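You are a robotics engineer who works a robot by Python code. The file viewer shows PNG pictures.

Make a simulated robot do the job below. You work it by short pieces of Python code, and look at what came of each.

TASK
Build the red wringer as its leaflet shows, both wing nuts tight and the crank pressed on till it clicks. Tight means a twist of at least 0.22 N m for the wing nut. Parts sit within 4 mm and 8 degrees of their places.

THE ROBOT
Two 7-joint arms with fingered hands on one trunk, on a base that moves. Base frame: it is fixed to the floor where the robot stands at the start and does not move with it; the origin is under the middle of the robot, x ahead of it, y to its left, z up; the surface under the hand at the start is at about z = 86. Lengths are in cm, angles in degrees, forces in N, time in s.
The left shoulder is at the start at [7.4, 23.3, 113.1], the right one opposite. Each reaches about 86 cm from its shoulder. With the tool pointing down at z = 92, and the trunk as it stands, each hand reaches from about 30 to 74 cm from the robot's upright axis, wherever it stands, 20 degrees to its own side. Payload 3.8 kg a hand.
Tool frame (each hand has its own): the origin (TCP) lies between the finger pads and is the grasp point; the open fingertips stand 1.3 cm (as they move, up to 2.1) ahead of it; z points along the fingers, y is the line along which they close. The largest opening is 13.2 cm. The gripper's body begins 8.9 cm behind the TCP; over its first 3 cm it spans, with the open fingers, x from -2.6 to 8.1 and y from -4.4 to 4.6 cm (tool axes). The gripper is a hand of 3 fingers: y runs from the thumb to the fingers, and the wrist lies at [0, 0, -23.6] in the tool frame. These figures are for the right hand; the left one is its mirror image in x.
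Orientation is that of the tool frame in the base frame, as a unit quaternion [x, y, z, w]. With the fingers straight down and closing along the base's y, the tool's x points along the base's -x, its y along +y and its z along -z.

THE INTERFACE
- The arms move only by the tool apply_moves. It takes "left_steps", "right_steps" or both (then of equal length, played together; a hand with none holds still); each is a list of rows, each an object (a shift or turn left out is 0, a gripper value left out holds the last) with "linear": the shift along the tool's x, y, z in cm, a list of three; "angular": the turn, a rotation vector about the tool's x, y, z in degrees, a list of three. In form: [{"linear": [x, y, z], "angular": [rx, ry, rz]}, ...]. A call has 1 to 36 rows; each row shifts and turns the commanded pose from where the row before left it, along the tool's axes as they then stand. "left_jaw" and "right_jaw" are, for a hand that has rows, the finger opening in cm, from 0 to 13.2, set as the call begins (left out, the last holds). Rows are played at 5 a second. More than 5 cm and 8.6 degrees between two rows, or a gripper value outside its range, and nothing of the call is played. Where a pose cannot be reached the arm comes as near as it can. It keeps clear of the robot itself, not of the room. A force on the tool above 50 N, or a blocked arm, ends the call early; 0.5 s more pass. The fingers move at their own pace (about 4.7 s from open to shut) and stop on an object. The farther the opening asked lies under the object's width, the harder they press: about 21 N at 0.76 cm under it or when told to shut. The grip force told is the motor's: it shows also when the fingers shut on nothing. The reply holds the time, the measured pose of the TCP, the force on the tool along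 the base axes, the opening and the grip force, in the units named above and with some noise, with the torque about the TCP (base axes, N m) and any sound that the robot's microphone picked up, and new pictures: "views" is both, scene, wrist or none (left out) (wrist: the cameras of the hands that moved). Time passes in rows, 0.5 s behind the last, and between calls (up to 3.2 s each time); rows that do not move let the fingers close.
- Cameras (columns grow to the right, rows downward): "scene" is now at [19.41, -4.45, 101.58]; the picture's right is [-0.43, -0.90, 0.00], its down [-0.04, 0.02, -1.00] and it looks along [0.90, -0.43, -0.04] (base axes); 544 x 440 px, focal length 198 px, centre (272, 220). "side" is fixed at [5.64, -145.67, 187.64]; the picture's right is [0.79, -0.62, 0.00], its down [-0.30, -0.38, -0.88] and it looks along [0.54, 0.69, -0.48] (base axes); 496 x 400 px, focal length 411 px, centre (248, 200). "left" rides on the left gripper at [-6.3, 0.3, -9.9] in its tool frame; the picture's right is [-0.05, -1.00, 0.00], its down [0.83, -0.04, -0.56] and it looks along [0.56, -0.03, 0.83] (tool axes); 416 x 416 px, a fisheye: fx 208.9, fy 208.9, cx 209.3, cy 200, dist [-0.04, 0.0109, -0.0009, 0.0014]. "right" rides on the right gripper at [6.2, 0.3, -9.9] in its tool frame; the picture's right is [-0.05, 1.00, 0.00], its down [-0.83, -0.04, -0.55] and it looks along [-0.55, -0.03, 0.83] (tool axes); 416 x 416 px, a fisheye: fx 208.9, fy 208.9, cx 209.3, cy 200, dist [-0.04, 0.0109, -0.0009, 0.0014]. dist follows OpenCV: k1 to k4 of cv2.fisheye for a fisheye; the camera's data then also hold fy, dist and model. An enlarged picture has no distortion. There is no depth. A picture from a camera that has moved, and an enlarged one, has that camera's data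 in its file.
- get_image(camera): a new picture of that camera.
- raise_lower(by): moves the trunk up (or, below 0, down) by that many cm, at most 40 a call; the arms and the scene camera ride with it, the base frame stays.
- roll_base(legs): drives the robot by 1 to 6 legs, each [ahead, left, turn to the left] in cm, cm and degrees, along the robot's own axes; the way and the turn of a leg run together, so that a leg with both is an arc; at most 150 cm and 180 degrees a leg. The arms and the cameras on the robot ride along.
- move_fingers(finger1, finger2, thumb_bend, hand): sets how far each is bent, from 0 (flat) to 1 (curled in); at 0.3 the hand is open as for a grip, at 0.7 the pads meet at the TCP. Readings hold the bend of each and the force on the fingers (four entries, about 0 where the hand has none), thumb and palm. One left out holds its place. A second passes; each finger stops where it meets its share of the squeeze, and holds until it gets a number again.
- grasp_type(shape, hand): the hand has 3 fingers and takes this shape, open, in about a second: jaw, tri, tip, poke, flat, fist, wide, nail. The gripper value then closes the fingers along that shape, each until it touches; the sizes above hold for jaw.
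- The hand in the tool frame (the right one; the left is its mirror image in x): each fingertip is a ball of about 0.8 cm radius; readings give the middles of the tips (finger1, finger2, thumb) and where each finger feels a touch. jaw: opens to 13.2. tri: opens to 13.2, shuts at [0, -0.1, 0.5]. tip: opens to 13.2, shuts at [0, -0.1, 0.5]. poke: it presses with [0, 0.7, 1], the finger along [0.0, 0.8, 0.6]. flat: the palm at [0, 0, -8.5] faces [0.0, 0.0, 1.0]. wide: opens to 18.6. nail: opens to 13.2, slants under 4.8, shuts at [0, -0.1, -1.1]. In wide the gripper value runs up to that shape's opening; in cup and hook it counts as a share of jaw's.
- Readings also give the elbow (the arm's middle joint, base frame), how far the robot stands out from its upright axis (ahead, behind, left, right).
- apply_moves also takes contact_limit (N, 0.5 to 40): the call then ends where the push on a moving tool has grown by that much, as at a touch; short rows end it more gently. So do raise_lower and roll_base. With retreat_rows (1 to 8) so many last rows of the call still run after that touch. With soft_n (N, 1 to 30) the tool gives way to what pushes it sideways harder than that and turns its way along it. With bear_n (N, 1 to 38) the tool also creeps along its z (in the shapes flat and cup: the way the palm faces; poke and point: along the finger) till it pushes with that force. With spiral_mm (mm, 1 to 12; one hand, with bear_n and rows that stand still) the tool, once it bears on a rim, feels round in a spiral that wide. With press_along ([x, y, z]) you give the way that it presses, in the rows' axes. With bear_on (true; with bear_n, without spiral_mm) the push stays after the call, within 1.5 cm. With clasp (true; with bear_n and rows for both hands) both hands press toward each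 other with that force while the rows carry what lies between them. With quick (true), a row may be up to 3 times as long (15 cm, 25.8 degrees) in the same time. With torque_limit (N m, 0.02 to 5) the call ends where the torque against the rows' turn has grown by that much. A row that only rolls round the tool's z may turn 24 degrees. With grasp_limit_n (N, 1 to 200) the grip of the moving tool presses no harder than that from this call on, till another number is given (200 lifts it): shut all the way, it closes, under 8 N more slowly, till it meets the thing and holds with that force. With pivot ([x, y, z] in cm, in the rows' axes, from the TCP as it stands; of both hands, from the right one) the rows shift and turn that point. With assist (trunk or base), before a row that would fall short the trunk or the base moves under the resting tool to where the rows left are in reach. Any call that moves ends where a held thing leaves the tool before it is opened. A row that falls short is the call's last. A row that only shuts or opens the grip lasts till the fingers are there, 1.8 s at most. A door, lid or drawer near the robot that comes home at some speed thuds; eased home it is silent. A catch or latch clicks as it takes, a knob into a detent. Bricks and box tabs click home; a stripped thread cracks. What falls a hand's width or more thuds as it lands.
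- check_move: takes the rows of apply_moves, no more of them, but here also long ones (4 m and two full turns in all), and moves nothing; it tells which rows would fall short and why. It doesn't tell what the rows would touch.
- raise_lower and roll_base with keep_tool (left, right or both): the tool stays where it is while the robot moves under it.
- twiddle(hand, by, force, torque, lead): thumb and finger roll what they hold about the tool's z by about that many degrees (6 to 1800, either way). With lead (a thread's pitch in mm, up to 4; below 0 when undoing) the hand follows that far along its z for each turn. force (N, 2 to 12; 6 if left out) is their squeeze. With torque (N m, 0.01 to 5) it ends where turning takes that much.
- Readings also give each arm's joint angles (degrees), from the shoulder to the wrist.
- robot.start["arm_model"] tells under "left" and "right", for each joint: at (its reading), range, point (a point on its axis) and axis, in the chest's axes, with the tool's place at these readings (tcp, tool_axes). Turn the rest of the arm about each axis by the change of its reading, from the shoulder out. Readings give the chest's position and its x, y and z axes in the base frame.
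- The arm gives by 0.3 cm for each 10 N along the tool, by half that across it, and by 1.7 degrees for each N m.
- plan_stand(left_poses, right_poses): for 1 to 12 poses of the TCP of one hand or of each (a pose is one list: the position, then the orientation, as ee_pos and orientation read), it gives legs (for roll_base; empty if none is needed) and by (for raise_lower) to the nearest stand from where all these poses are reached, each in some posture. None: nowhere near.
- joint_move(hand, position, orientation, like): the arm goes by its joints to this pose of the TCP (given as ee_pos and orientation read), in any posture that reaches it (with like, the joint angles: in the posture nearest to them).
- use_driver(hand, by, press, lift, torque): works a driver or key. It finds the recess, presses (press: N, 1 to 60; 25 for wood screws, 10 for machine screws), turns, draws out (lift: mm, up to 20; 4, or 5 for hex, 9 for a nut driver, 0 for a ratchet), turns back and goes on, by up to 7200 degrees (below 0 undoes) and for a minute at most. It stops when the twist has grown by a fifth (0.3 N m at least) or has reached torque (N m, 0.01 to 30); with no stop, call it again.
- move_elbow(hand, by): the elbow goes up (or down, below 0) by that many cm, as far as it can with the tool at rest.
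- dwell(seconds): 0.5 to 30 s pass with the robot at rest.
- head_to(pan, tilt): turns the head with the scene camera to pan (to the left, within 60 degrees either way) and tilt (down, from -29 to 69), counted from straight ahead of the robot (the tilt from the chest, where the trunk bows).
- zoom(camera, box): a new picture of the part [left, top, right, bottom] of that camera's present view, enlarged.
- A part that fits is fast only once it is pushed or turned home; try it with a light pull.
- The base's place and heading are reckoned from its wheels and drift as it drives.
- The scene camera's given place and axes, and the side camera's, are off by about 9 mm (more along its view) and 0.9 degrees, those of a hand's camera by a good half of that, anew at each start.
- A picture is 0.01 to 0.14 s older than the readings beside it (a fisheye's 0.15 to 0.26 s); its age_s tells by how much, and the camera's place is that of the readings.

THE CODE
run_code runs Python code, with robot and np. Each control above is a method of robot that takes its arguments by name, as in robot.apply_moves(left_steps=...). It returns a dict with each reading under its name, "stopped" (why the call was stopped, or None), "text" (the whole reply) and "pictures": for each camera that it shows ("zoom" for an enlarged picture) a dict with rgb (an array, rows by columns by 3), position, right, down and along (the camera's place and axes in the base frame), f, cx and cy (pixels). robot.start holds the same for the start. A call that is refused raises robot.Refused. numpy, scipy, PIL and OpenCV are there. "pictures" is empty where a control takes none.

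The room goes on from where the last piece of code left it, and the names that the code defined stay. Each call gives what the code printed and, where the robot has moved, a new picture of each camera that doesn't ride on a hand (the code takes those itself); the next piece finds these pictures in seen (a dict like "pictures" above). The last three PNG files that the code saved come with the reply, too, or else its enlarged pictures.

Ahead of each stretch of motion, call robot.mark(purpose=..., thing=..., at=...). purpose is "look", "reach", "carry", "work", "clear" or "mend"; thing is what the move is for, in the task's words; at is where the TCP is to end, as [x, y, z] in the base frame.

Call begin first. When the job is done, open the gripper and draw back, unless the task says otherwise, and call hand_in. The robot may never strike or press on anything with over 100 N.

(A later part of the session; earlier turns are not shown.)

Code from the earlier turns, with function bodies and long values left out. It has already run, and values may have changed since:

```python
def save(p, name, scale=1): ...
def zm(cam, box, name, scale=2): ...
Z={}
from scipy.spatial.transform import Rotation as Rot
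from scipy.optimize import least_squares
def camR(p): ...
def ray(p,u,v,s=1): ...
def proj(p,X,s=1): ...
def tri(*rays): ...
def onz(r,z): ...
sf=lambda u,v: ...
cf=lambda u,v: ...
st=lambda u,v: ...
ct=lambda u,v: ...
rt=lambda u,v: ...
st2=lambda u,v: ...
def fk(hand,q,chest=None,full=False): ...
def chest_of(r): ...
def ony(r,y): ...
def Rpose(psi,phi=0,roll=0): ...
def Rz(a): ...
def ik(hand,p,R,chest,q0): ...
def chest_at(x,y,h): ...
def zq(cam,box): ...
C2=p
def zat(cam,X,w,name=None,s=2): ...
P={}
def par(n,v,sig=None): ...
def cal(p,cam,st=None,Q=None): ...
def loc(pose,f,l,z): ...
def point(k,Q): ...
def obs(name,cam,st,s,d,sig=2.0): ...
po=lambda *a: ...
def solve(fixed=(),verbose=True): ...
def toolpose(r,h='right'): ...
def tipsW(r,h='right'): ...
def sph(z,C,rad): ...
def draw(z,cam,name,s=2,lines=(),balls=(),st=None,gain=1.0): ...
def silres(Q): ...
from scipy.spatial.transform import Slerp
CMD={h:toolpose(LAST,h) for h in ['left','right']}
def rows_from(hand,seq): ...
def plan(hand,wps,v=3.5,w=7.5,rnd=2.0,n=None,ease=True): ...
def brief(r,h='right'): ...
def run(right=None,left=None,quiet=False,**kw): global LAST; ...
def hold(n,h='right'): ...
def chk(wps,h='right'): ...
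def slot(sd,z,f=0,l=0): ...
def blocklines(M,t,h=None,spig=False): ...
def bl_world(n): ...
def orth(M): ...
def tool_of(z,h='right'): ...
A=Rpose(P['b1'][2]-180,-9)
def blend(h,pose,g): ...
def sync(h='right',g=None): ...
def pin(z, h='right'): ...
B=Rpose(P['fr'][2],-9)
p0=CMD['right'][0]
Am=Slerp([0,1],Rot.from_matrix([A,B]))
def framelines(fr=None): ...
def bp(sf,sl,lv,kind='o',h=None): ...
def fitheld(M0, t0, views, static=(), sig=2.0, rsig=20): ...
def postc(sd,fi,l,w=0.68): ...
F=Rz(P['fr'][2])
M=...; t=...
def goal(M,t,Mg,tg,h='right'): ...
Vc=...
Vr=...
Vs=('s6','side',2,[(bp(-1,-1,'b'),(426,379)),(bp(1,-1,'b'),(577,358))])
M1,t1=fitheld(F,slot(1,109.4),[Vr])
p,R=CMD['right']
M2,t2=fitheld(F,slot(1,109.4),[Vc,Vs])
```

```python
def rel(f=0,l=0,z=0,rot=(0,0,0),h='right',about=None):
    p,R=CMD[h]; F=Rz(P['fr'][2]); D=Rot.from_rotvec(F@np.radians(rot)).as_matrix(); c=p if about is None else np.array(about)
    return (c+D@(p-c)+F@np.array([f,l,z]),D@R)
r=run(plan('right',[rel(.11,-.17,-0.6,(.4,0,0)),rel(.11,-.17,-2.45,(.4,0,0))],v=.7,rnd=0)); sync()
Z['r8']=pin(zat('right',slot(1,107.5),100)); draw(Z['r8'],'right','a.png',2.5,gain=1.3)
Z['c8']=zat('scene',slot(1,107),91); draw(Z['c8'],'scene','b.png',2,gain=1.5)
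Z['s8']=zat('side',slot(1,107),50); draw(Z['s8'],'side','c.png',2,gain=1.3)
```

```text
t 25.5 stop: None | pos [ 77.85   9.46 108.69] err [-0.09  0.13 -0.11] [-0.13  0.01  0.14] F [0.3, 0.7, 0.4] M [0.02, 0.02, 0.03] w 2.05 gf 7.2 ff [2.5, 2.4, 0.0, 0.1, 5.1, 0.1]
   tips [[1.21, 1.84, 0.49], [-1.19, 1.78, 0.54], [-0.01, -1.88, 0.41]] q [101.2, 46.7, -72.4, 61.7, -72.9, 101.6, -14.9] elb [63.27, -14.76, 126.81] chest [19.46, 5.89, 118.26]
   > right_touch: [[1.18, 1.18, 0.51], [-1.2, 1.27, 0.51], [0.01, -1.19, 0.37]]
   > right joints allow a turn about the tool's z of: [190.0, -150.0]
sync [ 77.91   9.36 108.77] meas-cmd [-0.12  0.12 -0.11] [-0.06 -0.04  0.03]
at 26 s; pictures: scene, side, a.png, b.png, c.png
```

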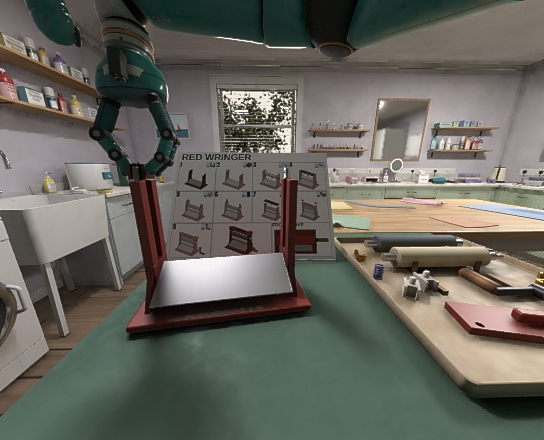

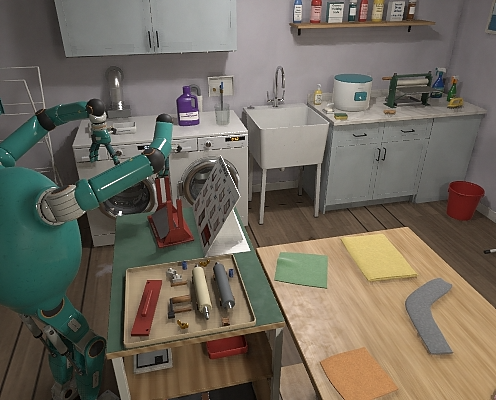

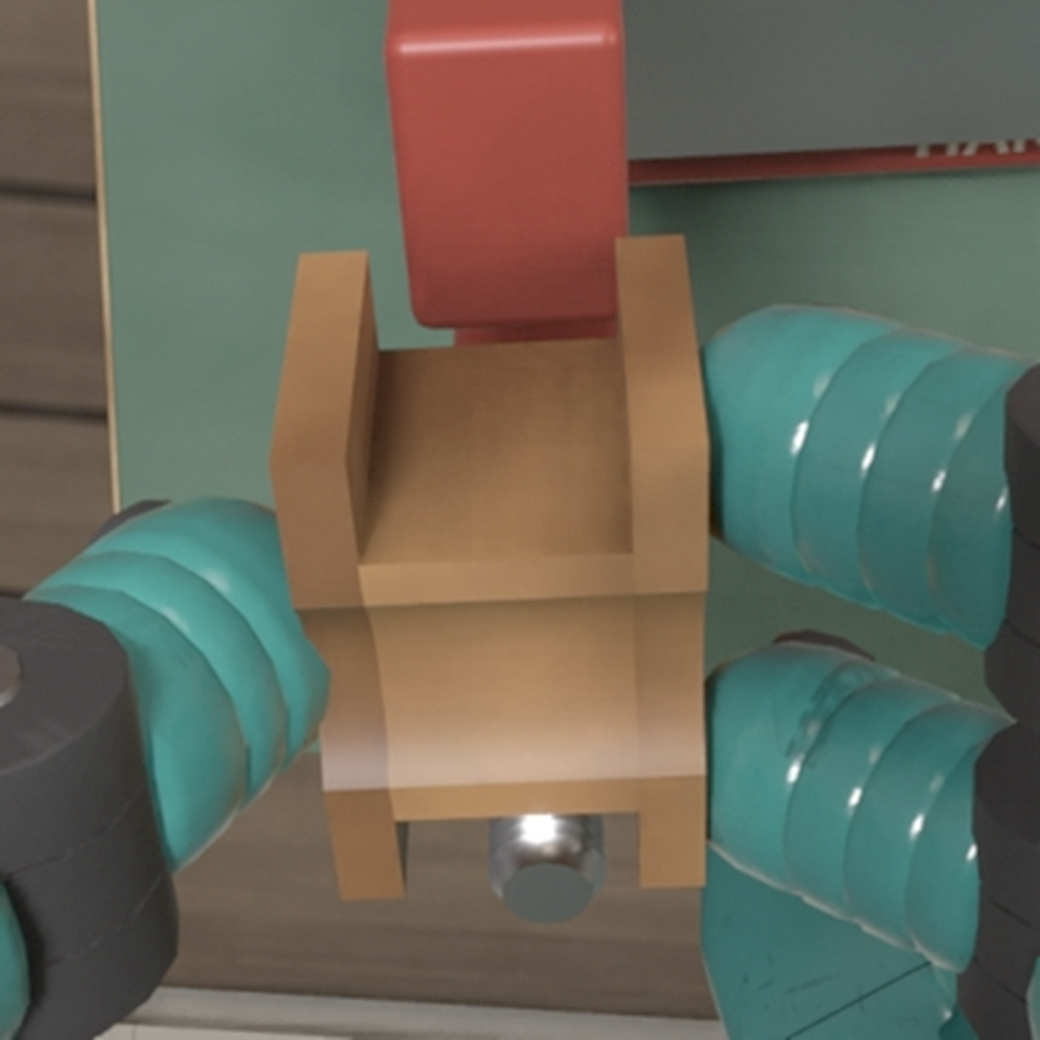

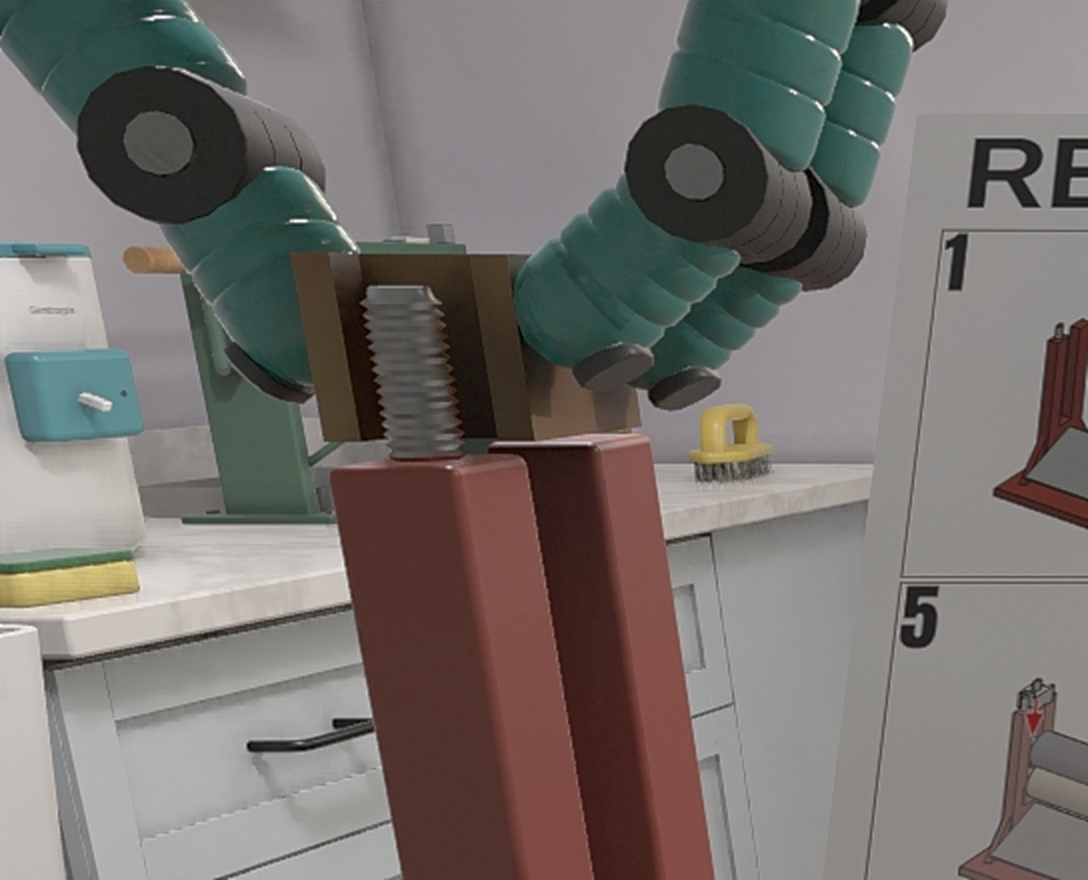

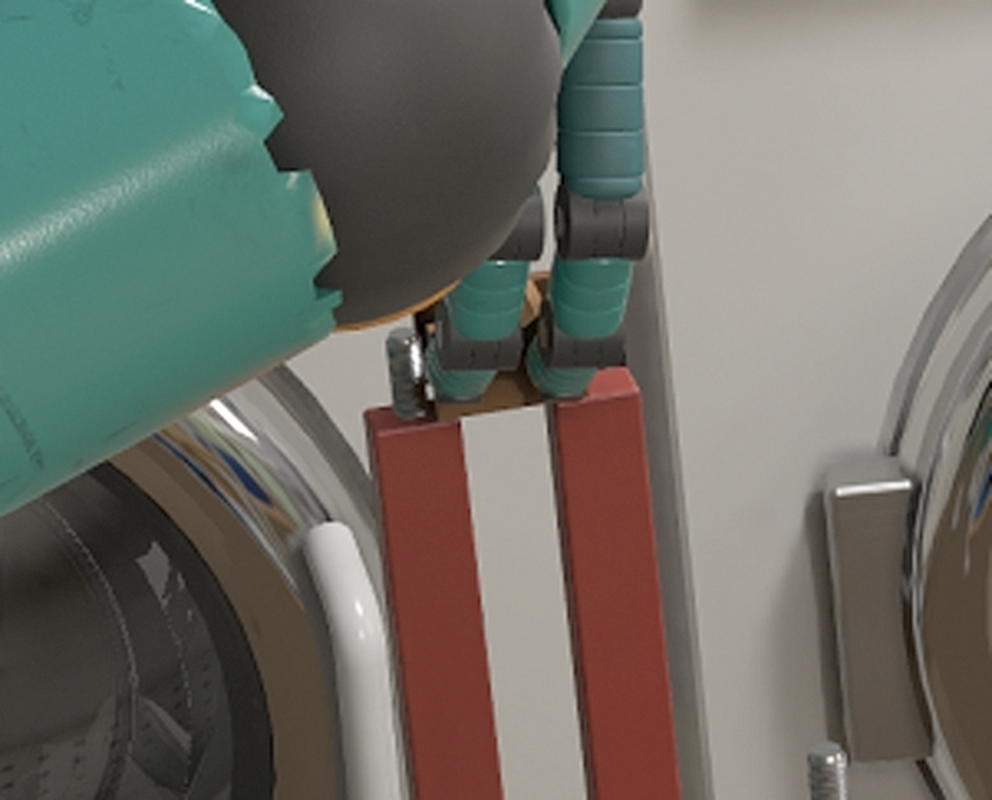

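```python
par('pd',[0.69,1.1,3.05],[.05,.05,.05])
# silhouette points on the posts' upright edges: (pic,cam,scale,side,f index,l sign,uv)
EDG=[('c8','scene',2,1,-2,1,(333,490)),('c8','scene',2,1,-2,1,(401,870)),('c8','scene',2,1,-1,-1,(529,480)),('c8','scene',2,1,-1,-1,(591,870)),('c8','scene',2,1,2,-1,(651,450)),('c8','scene',2,1,2,-1,(709,870))]
def edgres(Q):
    out=[]
    for n,cam,s,sd,fi,l,uv in EDG:
        o,d=ray(cal(Z[n],cam,None,Q),*uv,s); rr=0.12; w,si,so=Q['pd']
        f=np.sign(fi)*((si+rr) if abs(fi)==1 else (so-rr)); C=loc(Q['fr'],f,sd*Q['frd'][0]+l*(w-rr),100); nn=np.cross(d,[0,0,1]); nn/=np.linalg.norm(nn)
        mid=loc(Q['fr'],np.sign(fi)*2.07,sd*Q['frd'][0],100); sg=np.sign((C-mid)@nn)
        out.append(((o-C)@nn*sg-rr)/0.02)
    return np.array(out)
EXTRA=[silres,edgres]
obs('c8','scene',None,2,{('stud',1):(399,286)}); obs('s8','side',None,2,{('stud',1):(403,335),('stud',-1):(824,750)})
SD=solve(verbose=False); print(edgres(P))
for n in ['right','scene','fr','frd','pd','z0']: print(n,P[n],SD[n])
F=Rz(P['fr'][2])
M,t=fitheld(F,slot(1,106.95),[('c8','scene',2,[(bp(-1,1,'t'),(290,252)),(bp(-1,1,'b'),(323,441)),(bp(-1,1,'t','i'),(328,253)),(bp(-1,1,'b','i'),(361,440)),(bp(-1,-1,'t','i'),(470,254)),(bp(-1,-1,'b','i'),(498,440)),(bp(-1,-1,'t'),(508,255)),(bp(-1,-1,'b'),(533,440)),(bp(1,-1,'b'),(641,427))]),
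('s8','side',2,[(bp(-1,-1,'b'),(439,420)),(bp(1,-1,'b'),(589,399))])],rsig=1)
```

```text
[ 0.04  0.76  0.55  0.05  0.03 -2.51]
right [ 0.16  0.21 -0.57 -0.34 -0.41 -0.02] [0.04 0.05 0.05 0.05 0.08 0.04]
scene [-0.15 -0.1   0.52 -0.2   0.5  -0.05] [0.06 0.08 0.05 0.07 0.08 0.04]
fr [ 74.73  -1.61 -16.09] [0.04 0.04 0.07]
frd [ 11.53   0.64   1.13   2.99 106.71 108.75  93.48] [0.02 0.01 0.01 0.01 0.06 0.06 0.07]
pd [0.69 1.07 3.03] [0.02 0.04 0.04]
z0 [86.45] [0.06]
c8 rms 1.6 max 4.0 [ 0.   -0.04]
s8 rms 0.9 max 1.3 [-0.5   0.17]
offset in frame axes [ 0.05  0.14 -0.02] rot [0.32 0.8  0.27] hand off [0. 0. 0.] [0. 0. 0.]
at 26 s; pictures: none, as the robot has not moved
```

```python
seq=[rel(-.01,-.15,0),rel(-.01,-.15,-.03)]+[rel(-.01,-.15,-z) for z in [.08,.15,.25,.35,.5,.7,.9]]
r=run(seq,contact_limit=2.5); sync()
Z['r9']=pin(zat('right',CMD['right'][0]-[0,0,1.3],100)); draw(Z['r9'],'right','a.png',2,gain=1.3)
Z['c9']=zat('scene',slot(1,107),91); draw(Z['c9'],'scene','b.png',1.5,gain=1.5)
```

```text
t 27.6 stop: None | pos [ 77.88   9.23 107.74] err [ 0.02  0.01 -0.13] [-0.13  0.02  0.02] F [0.2, 0.2, -0.2] M [0.01, -0.01, -0.01] w 1.95 gf 6.7 ff [2.6, 2.5, 0.0, 0.0, 5.6, 0.0]
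   tips [[1.21, 1.84, 0.49], [-1.19, 1.78, 0.54], [0.08, -1.81, 0.4]] q [100.3, 47.1, -72.5, 63.1, -73.2, 100.6, -14.5] elb [63.08, -15.31, 126.37] chest [19.46, 5.89, 118.26]
   > right_touch: [[1.19, 1.24, 0.57], [-1.05, 1.28, 0.52], [-0.03, -1.15, 0.42]]
   > right joints allow a turn about the tool's z of: [190.0, -150.0]
sync [ 77.86   9.22 107.84] meas-cmd [-0.02 -0.01 -0.13] [-0.11 -0.05  0.03]
at 28 s; pictures: scene, side, a.png, b.png
```

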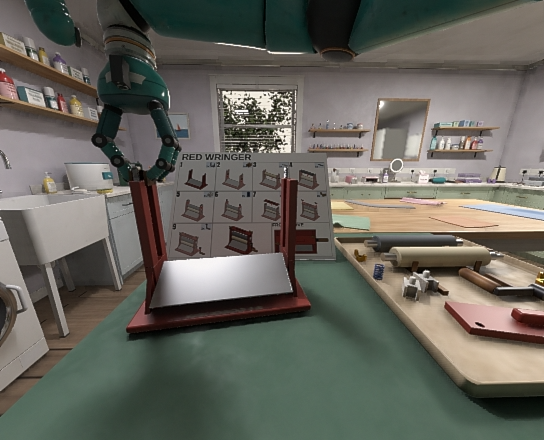

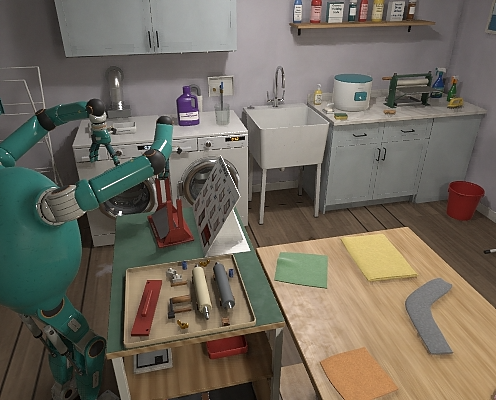

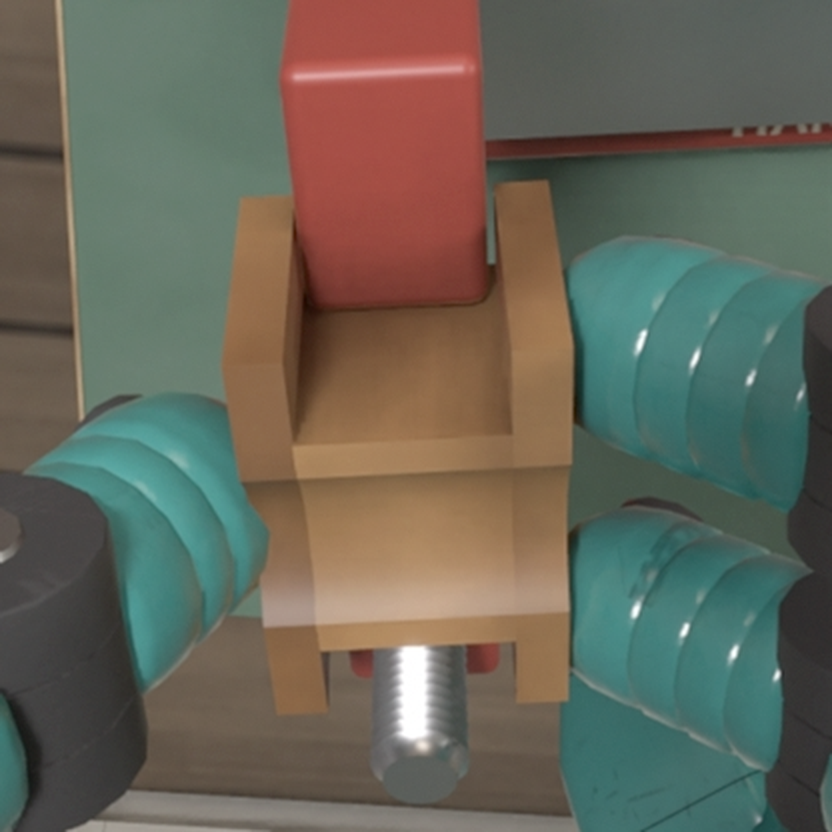

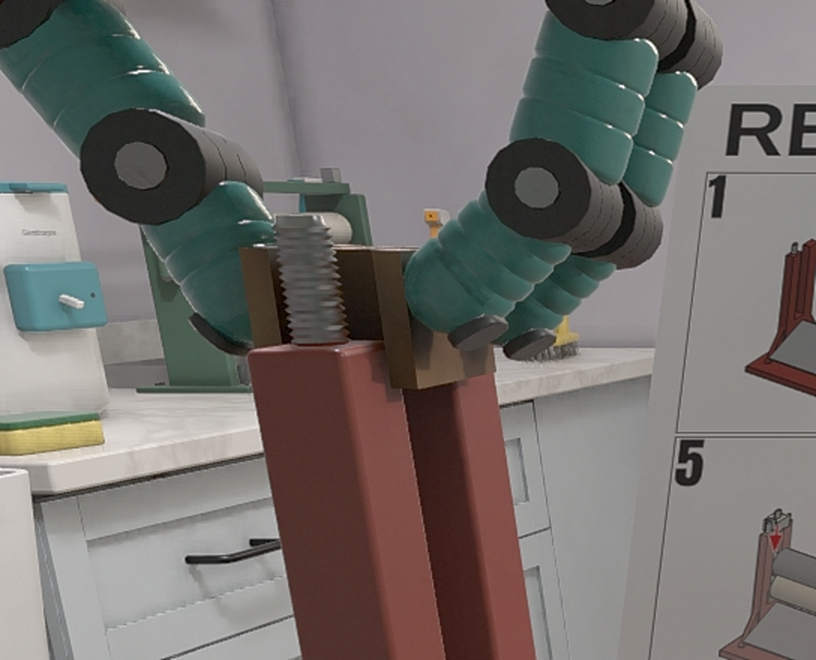

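```python
seq=[rel(0,.04,-z) for z in list(np.arange(.4,7.1,.45))+[7.3,7.6,7.85,8.1,8.3,8.5]]
r=run(seq,contact_limit=3); sync()
Z['c10']=zat('scene',slot(1,103),130); draw(Z['c10'],'scene','b.png',2,gain=1.5,lines=framelines())
Z['s10']=zat('side',slot(1,103),60); draw(Z['s10'],'side','c.png',2,gain=1.3,lines=framelines())
```

```text
t 32.2 stop: None | pos [77.78  9.36 99.31] err [-0.09  0.1  -0.03] [-0.09  0.03  0.12] F [-1.1, -0.4, 0.2] M [-0.03, 0.01, 0.02] w 1.96 gf 6.9 ff [3.0, 3.0, 0.0, 0.1, 6.1, 0.1]
   tips [[1.21, 1.84, 0.49], [-1.19, 1.78, 0.54], [0.01, -1.83, 0.46]] q [92.7, 46.5, -74.2, 67.1, -76.7, 92.5, -14.0] elb [63.78, -15.66, 122.3] chest [19.46, 5.89, 118.26]
   > right_touch: [[1.2, 1.04, 0.51], [-1.22, 1.17, 0.47], [0.01, -1.25, 0.38]]
   > right joints allow a turn about the tool's z of: [190.0, -150.0]
sync [77.84  9.28 99.33] meas-cmd [-0.1   0.07 -0.06] [-0.02  0.02  0.05]
at 32 s; pictures: scene, side, b.png, c.png
```

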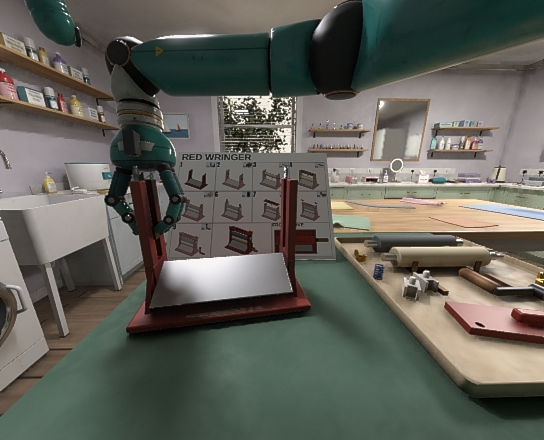

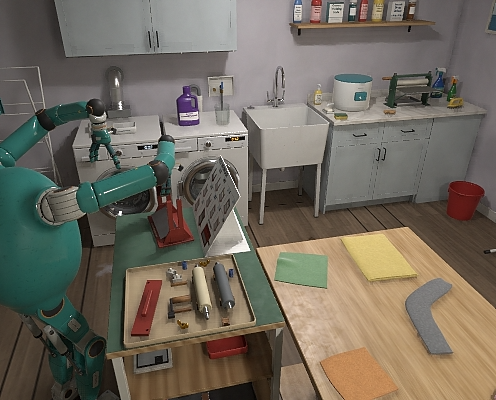

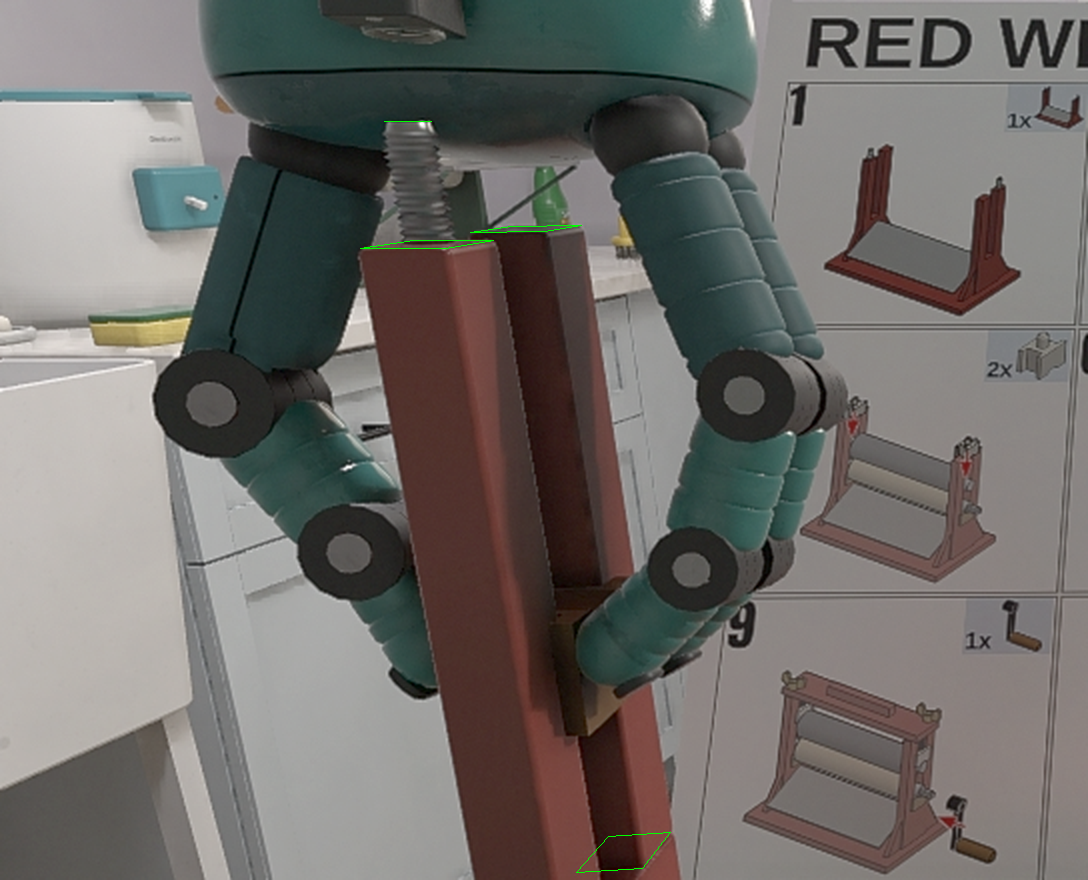

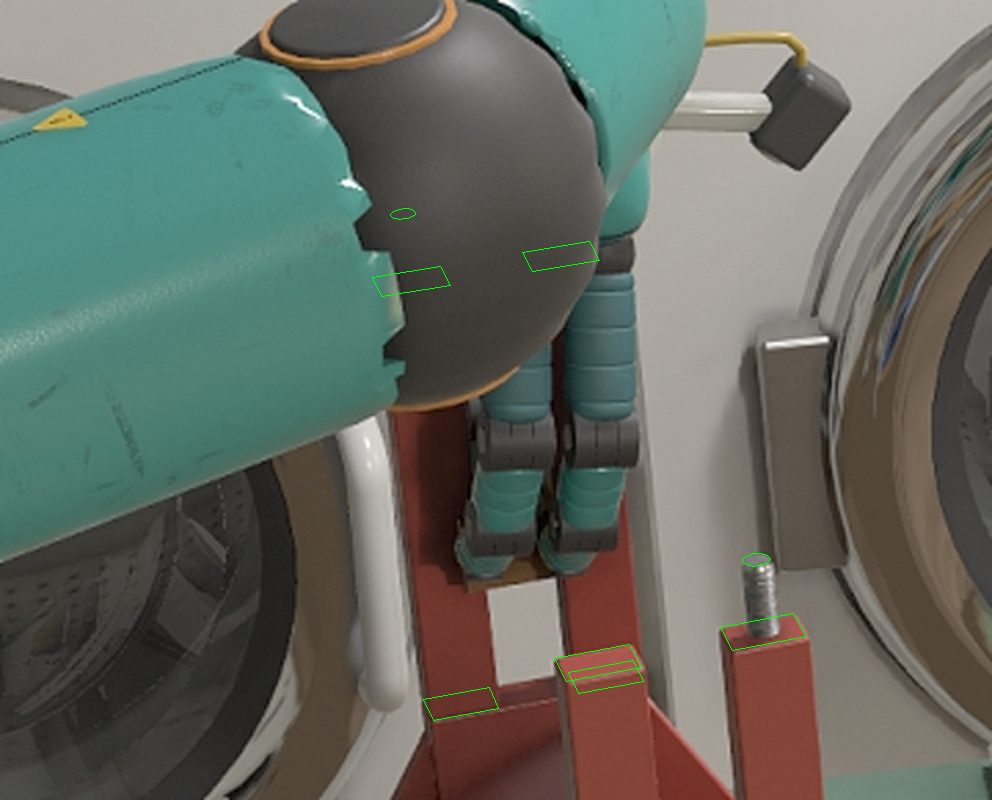

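```python
robot.mark(purpose='clear',thing='first brown bearing block',at=[float(v) for v in slot(1,112)])
r=run(hold(1),right_jaw=3.8)
Z['c11']=zat('scene',slot(1,97),130); draw(Z['c11'],'scene','b.png',1.5,gain=1.5,lines=blocklines(F,slot(1,P['frd'][6])))
Z['s11']=zat('side',slot(1,96),50); draw(Z['s11'],'side','c.png',1.5,gain=1.3,lines=blocklines(F,slot(1,P['frd'][6])))
```

```text
t 33.5 stop: None | pos [77.78  9.36 99.33] err [-0.06  0.08  0.  ] [-0.09  0.03  0.11] F [0.2, -0.1, -0.6] M [-0.04, -0.01, -0.03] w 3.74 gf 0.0 ff [0.0, 0.0, 0.0, 0.1, 0.0, 0.0]
   tips [[1.18, 2.63, 0.48], [-1.22, 2.72, 0.45], [-0.06, -2.83, 0.47]] q [92.7, 46.5, -74.2, 67.1, -76.7, 92.5, -14.0] elb [63.78, -15.66, 122.3] chest [19.45, 5.89, 118.26]
   > left_mean force: [0.11, -0.17, 0.02]
   > right_mean force: [0.38, -0.13, -0.09]
   > right joints allow a turn about the tool's z of: [190.0, -150.0]
at 33 s; pictures: scene, side, b.png, c.png
```

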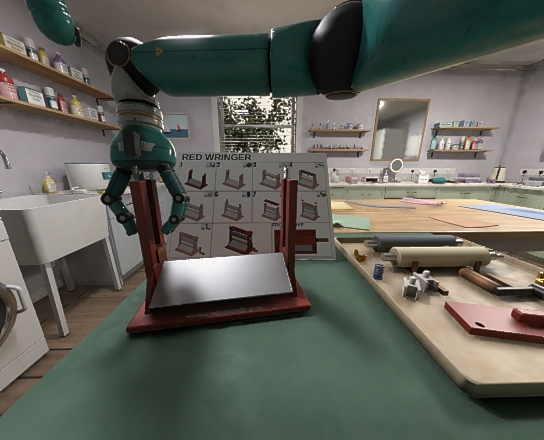

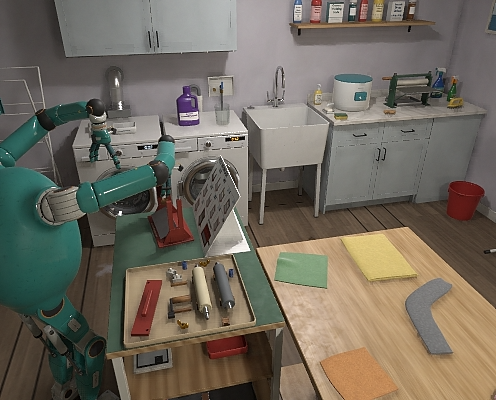

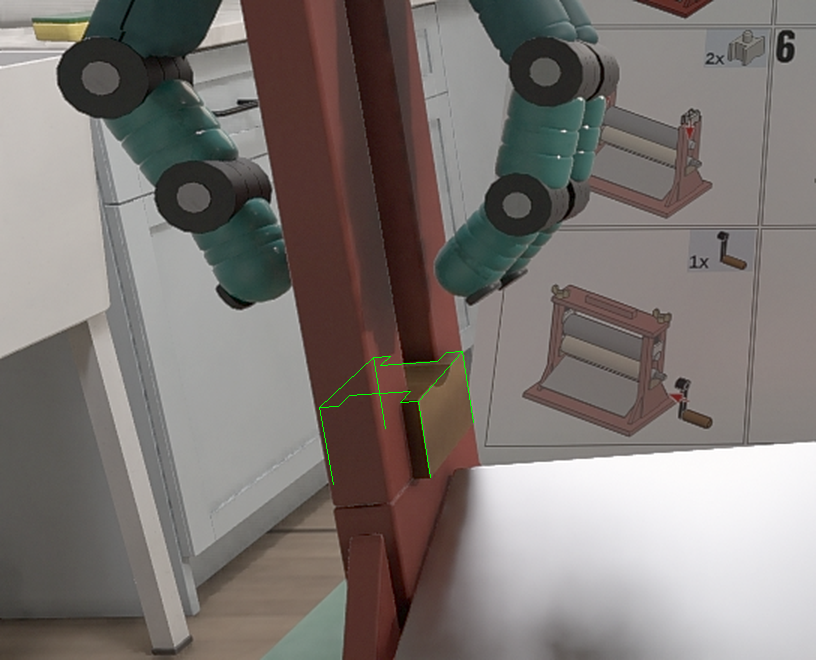

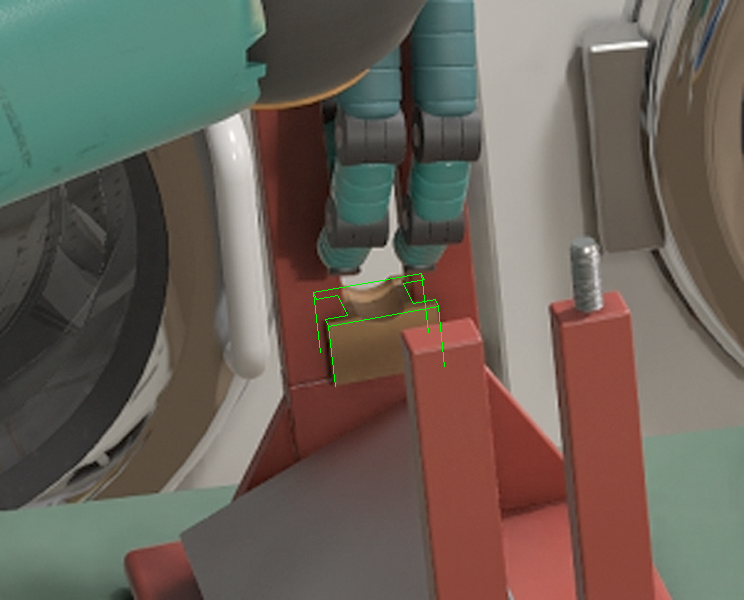

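```python
p0,R0_=CMD['right']
C=Rpose(P['b2'][2]-180,9)
g=np.array([P['b2'][0],P['b2'][1],P['z0'][0]+1.42])-C@np.array([0,-0.03,0.45]); print(g)
def mix(R1,R2,s): return Slerp([0,1],Rot.from_matrix([R1,R2]))(s).as_matrix()
robot.mark(purpose='reach',thing='second brown bearing block',at=[float(v) for v in g])
seq=plan('right',[(p0+[0,0,15],R0_),([68,-15,114.5],mix(R0_,C,.35)),(g+[0,3,14],C),(g+[0,0,5],C)],v=3.6,rnd=1.8)
print(len(seq),[np.round(s[0],1).tolist() for s in seq[:8]])
r=run(seq); sync()
Z['r12']=pin(zat('right',g,170)); draw(Z['r12'],'right','a.png',2.5,lines=bl_world('b2'),gain=1.3)
```

```text
[ 59.85 -64.49  88.31]
30 [[77.8, 9.3, 101.1], [77.8, 9.3, 104.6], [77.8, 9.3, 108.1], [77.8, 9.2, 111.5], [77.4, 8.2, 113.9], [76.2, 5.3, 114.4], [74.9, 2.1, 114.4], [73.6, -1.2, 114.4]]
t 39.9 stop: None | pos [ 60.   -64.49  93.5 ] err [ 0.15 -0.    0.19] [ 0.17 -0.19  0.15] F [-0.4, -0.4, 0.0] M [0.01, 0.05, 0.0] w 3.75 gf 0.1 ff [0.1, 0.0, 0.0, 0.0, 0.0, 0.1]
   tips [[1.18, 2.63, 0.48], [-1.22, 2.72, 0.45], [-0.06, -2.83, 0.47]] q [84.5, 118.4, -123.4, 65.4, -60.9, 63.5, 1.2] elb [39.38, -45.19, 127.95] chest [19.42, 5.89, 118.27]
   > right joints allow a turn about the tool's z of: [170.0, -170.0]
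sync [ 59.87 -64.49  93.36] meas-cmd [0.1  0.   0.21] [ 0.09 -0.18  0.13]
at 40 s; pictures: scene, side, a.png
```

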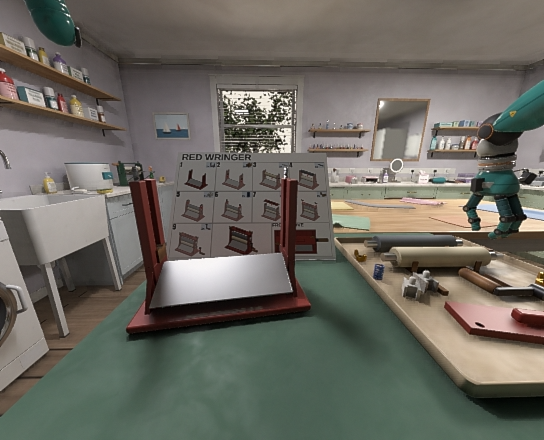

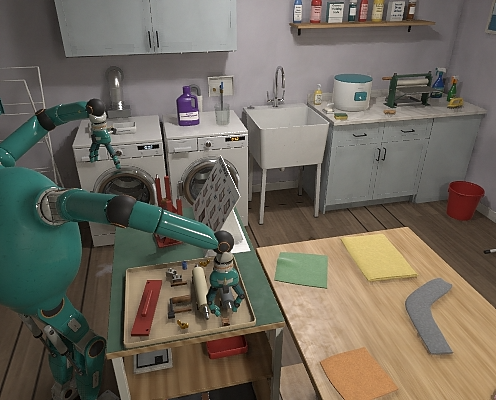

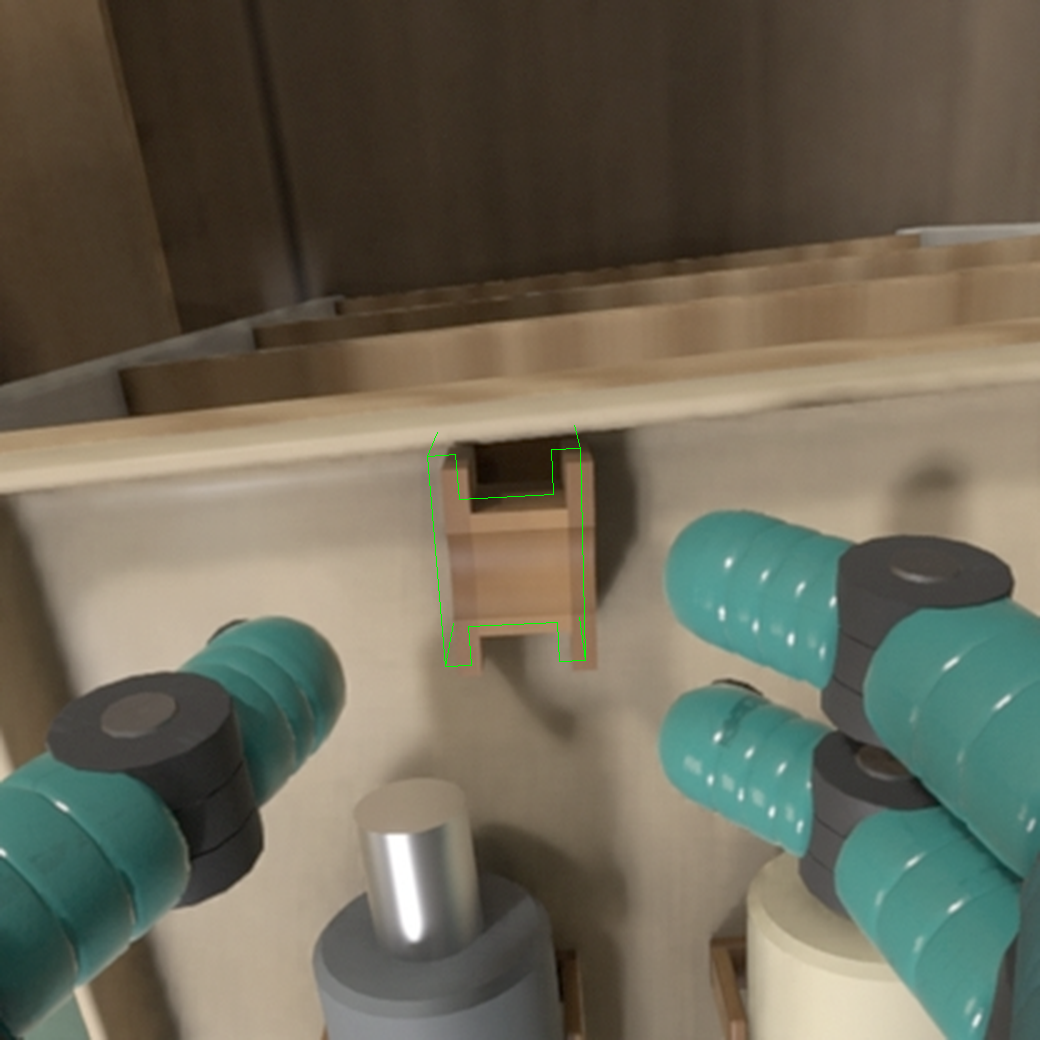

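```python
def cr(n,cam,u,v,s,st=None): return ray(cal(Z[n],cam,st),u,v,s)
zt=P['z0'][0]+P['hb'][0]
c=[onz(cr('r12','right',*uv,2.5),zt) for uv in [(442,467),(593,459),(597,668),(458,676)]]
print(c, [np.linalg.norm(c[i]-c[i-1]) for i in range(4)])
b2=np.mean(c,0); d=(c[2]+c[3]-c[0]-c[1]); yaw=np.degrees(np.arctan2(d[1],d[0])); print(b2,yaw)
tip,e=tri(cr('s_tray2','side',610,488,2.2),cr('r1_br2','right',299,89,2,'st1'),cr('c_tray','scene',829,356,2,'st0')); print('cream tip',tip,e)
gR,e=tri(cr('s_tray2','side',904,378,2.2),cr('r12','right',411,806,2.5)); print('grey R',gR,e)
Mb=Rpose(yaw-180,0)
print('tip in block',Mb.T@(tip-b2),'greyR',Mb.T@(gR-b2))
for z in [88,88.3,88.6]:
    print(z,Mb.T@(onz(cr('r12','right',600,430,2.5),z)-b2),Mb.T@(onz(cr('r12','right',400,450,2.5),z)-b2),Mb.T@(onz(cr('r1_br2','right',210,230,2,'st1'),z)-b2),Mb.T@(onz(cr('s_tray2','side',800,592,2.2),z)-b2))
Z['c12']=zat('scene',CMD['right'][0]+[0,0,0],91); draw(Z['c12'],'scene','b.png',2,gain=1.3)
```

```text
[array([ 59.96, -66.38,  88.61]), array([ 57.93, -65.31,  88.61]), array([ 59.53, -62.3 ,  88.61]), array([ 61.58, -63.35,  88.61])] [np.float64(3.4384790728877457), np.float64(2.2994430020425405), np.float64(3.4095031585067415), np.float64(2.3109291960746434)]
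[ 59.75 -64.33  88.61] 61.86712635489819
cream tip [ 55.36 -60.75  89.13] [0.03, 0.06, 0.07]
grey R [ 63.72 -61.73  88.63] [0.11, 0.11]
tip in block [-1.1   5.56 -0.52] greyR [-4.17 -2.27 -0.02]
88 [2.04 1.3  0.61] [ 1.89 -1.84  0.61] [ 2.3  -1.26  0.61] [2.11 1.15 0.61]
88.3 [2.09 1.28 0.31] [ 1.94 -1.8   0.31] [ 2.08 -1.03  0.31] [2.4  1.18 0.31]
88.6 [2.14 1.26 0.01] [ 1.99 -1.77  0.01] [ 1.86 -0.8   0.01] [2.68 1.21 0.01]
at 40 s; pictures: b.png
```

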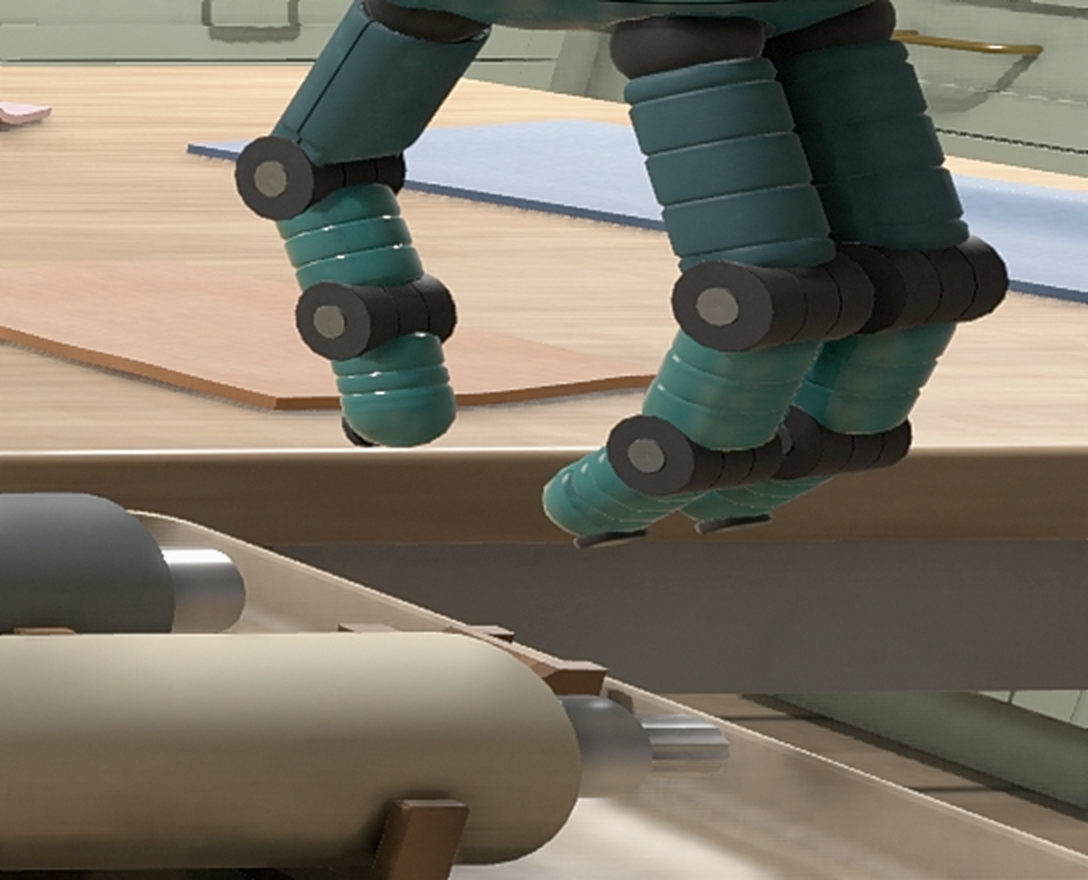

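```python
def toolray(n,u,v,s):
    o,d=cr(n,'right',u,v,s); p,R=Z[n]['tool']; return R.T@(o-p),R.T@d
def onx(r,x): o,d=r; return o+d*(x-o[0])/d[0]
for x in (2.0,2.1):
    print('w3.75 f1 joint',onx(toolray('r12',921,566,2.5),x),'edge',onx(toolray('r12',1012,580,2.5),x),onx(toolray('r12',838,562,2.5),x),'thumb',onx(toolray('r12',138,714,2.5),x-1.1))
    print('w2.2 f1 joint',onx(toolray('r7',894,568,2.5),x),'edge',onx(toolray('r7',995,582,2.5),x),'thumb',onx(toolray('r7',156,739,2.5),x-1.1))
# from the scene picture at the left slot (opening 2.2)
pt=np.array([77.80,9.33,99.32]); 
for nm,uv,x in [('f2 distal',(690,568),-2.05),('f2 mid',(743,395),-2.2),('th distal',(349,552),-.95),('th mid',(212,403),-1.15)]:
    o,d=cr('c10','scene',*uv,2); print(nm,onx((B.T@(o-pt),B.T@d),x))
p,R=CMD['right']
for nm,uv,x in [('f2 distal',(645,455),-2.05),('f2 distal e',(645,415),-2.05),('f2 mid',(717,306),-2.2),('th distal',(329,321),-.95),('th mid',(270,179),-1.15)]:
    o,d=cr('c12','scene',*uv,2); print(nm,onx((R.T@(o-p),R.T@d),x))
```

```text
w3.75 f1 joint [ 2.    4.   -1.53] edge [ 2.   4.7 -1.9] [ 2.    3.28 -1.36] thumb [ 0.9  -3.61 -1.77]
w2.2 f1 joint [ 2.    3.29 -1.41] edge [ 2.    3.98 -1.74] thumb [ 0.9  -2.85 -1.75]
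w3.75 f1 joint [ 2.1   3.92 -1.73] edge [ 2.1   4.6  -2.09] [ 2.1   3.22 -1.57] thumb [ 1.   -3.54 -1.92]
w2.2 f1 joint [ 2.1   3.22 -1.62] edge [ 2.1   3.9  -1.94] thumb [ 1.   -2.79 -1.9 ]
f2 distal [-2.05  3.22 -1.14]
f2 mid [-2.2   4.42 -4.3 ]
th distal [-0.95 -2.97 -1.6 ]
th mid [-1.15 -4.83 -4.4 ]
f2 distal [-2.05  4.14 -1.35]
f2 distal e [-2.05  4.04 -2.14]
f2 mid [-2.2   5.13 -4.66]
th distal [-0.95 -3.69 -1.74]
th mid [-1.15 -5.23 -4.73]
at 40 s; pictures: none, as the robot has not moved
```

```python
P['b2']=np.array([b2[0],b2[1],yaw]); C=Rpose(yaw-180,9)
g=np.array([b2[0],b2[1],P['z0'][0]+1.42])-C@np.array([0.05,0.05,0.45]); print(g)
r=run(plan('right',[(g+[0,0,3],C),(g,C)],v=1.0,rnd=0),contact_limit=3,right_jaw=3.2); sync()
Z['r13']=pin(zat('right',g,170)); draw(Z['r13'],'right','a.png',2,lines=bl_world('b2'),gain=1.3)
if not r['stopped'] and max(r['right_finger forces'])<0.6:
    r=run(hold(1),right_jaw=0,grasp_limit_n=10)
    Z['r14']=pin(zat('right',g,170)); draw(Z['r14'],'right','b.png',2,lines=bl_world('b2'),gain=1.3)
```

```text
[ 59.85 -64.25  88.3 ]
t 42.5 stop: None | pos [ 59.8  -64.21  88.4 ] err [-0.05  0.04  0.1 ] [ 0.08 -0.25  0.23] F [-0.8, 0.9, 0.2] M [-0.01, 0.0, 0.01] w 3.25 gf 0.1 ff [0.1, 0.0, 0.0, 0.0, 0.1, 0.1]
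   tips [[1.2, 2.41, 0.56], [-1.13, 2.44, 0.48], [0.05, -2.55, 0.4]] q [79.9, 112.4, -131.4, 65.0, -50.5, 53.2, -1.3] elb [42.11, -44.6, 127.35] chest [19.43, 5.89, 118.27]
   > right joints allow a turn about the tool's z of: [170.0, -170.0]
sync [ 59.85 -64.23  88.32] meas-cmd [-0.    0.07  0.09] [-0.   -0.26  0.21]
t 43.8 stop: None | pos [ 59.79 -64.22  88.4 ] err [-0.06  0.01  0.08] [ 0.08 -0.18  0.18] F [-0.5, -0.6, -0.4] M [-0.01, -0.01, 0.01] w 2.11 gf 9.8 ff [4.2, 3.7, 0.0, 0.0, 7.7, 0.0]
   tips [[1.15, 1.71, 0.56], [-1.22, 1.82, 0.53], [0.05, -1.71, 0.19]] q [79.9, 112.4, -131.4, 65.0, -50.4, 53.2, -1.3] elb [42.11, -44.6, 127.35] chest [19.43, 5.89, 118.27]
   > left_mean force: [0.14, 0.14, 0.17]
   > right_mean force: [0.13, -0.19, 0.05]
   > right_touch: [[1.19, 1.11, 0.5], [-1.23, 1.2, 0.51], [0.04, -1.1, 0.43]]
   > right joints allow a turn about the tool's z of: [170.0, -170.0]
at 44 s; pictures: scene, side, a.png, b.png
```

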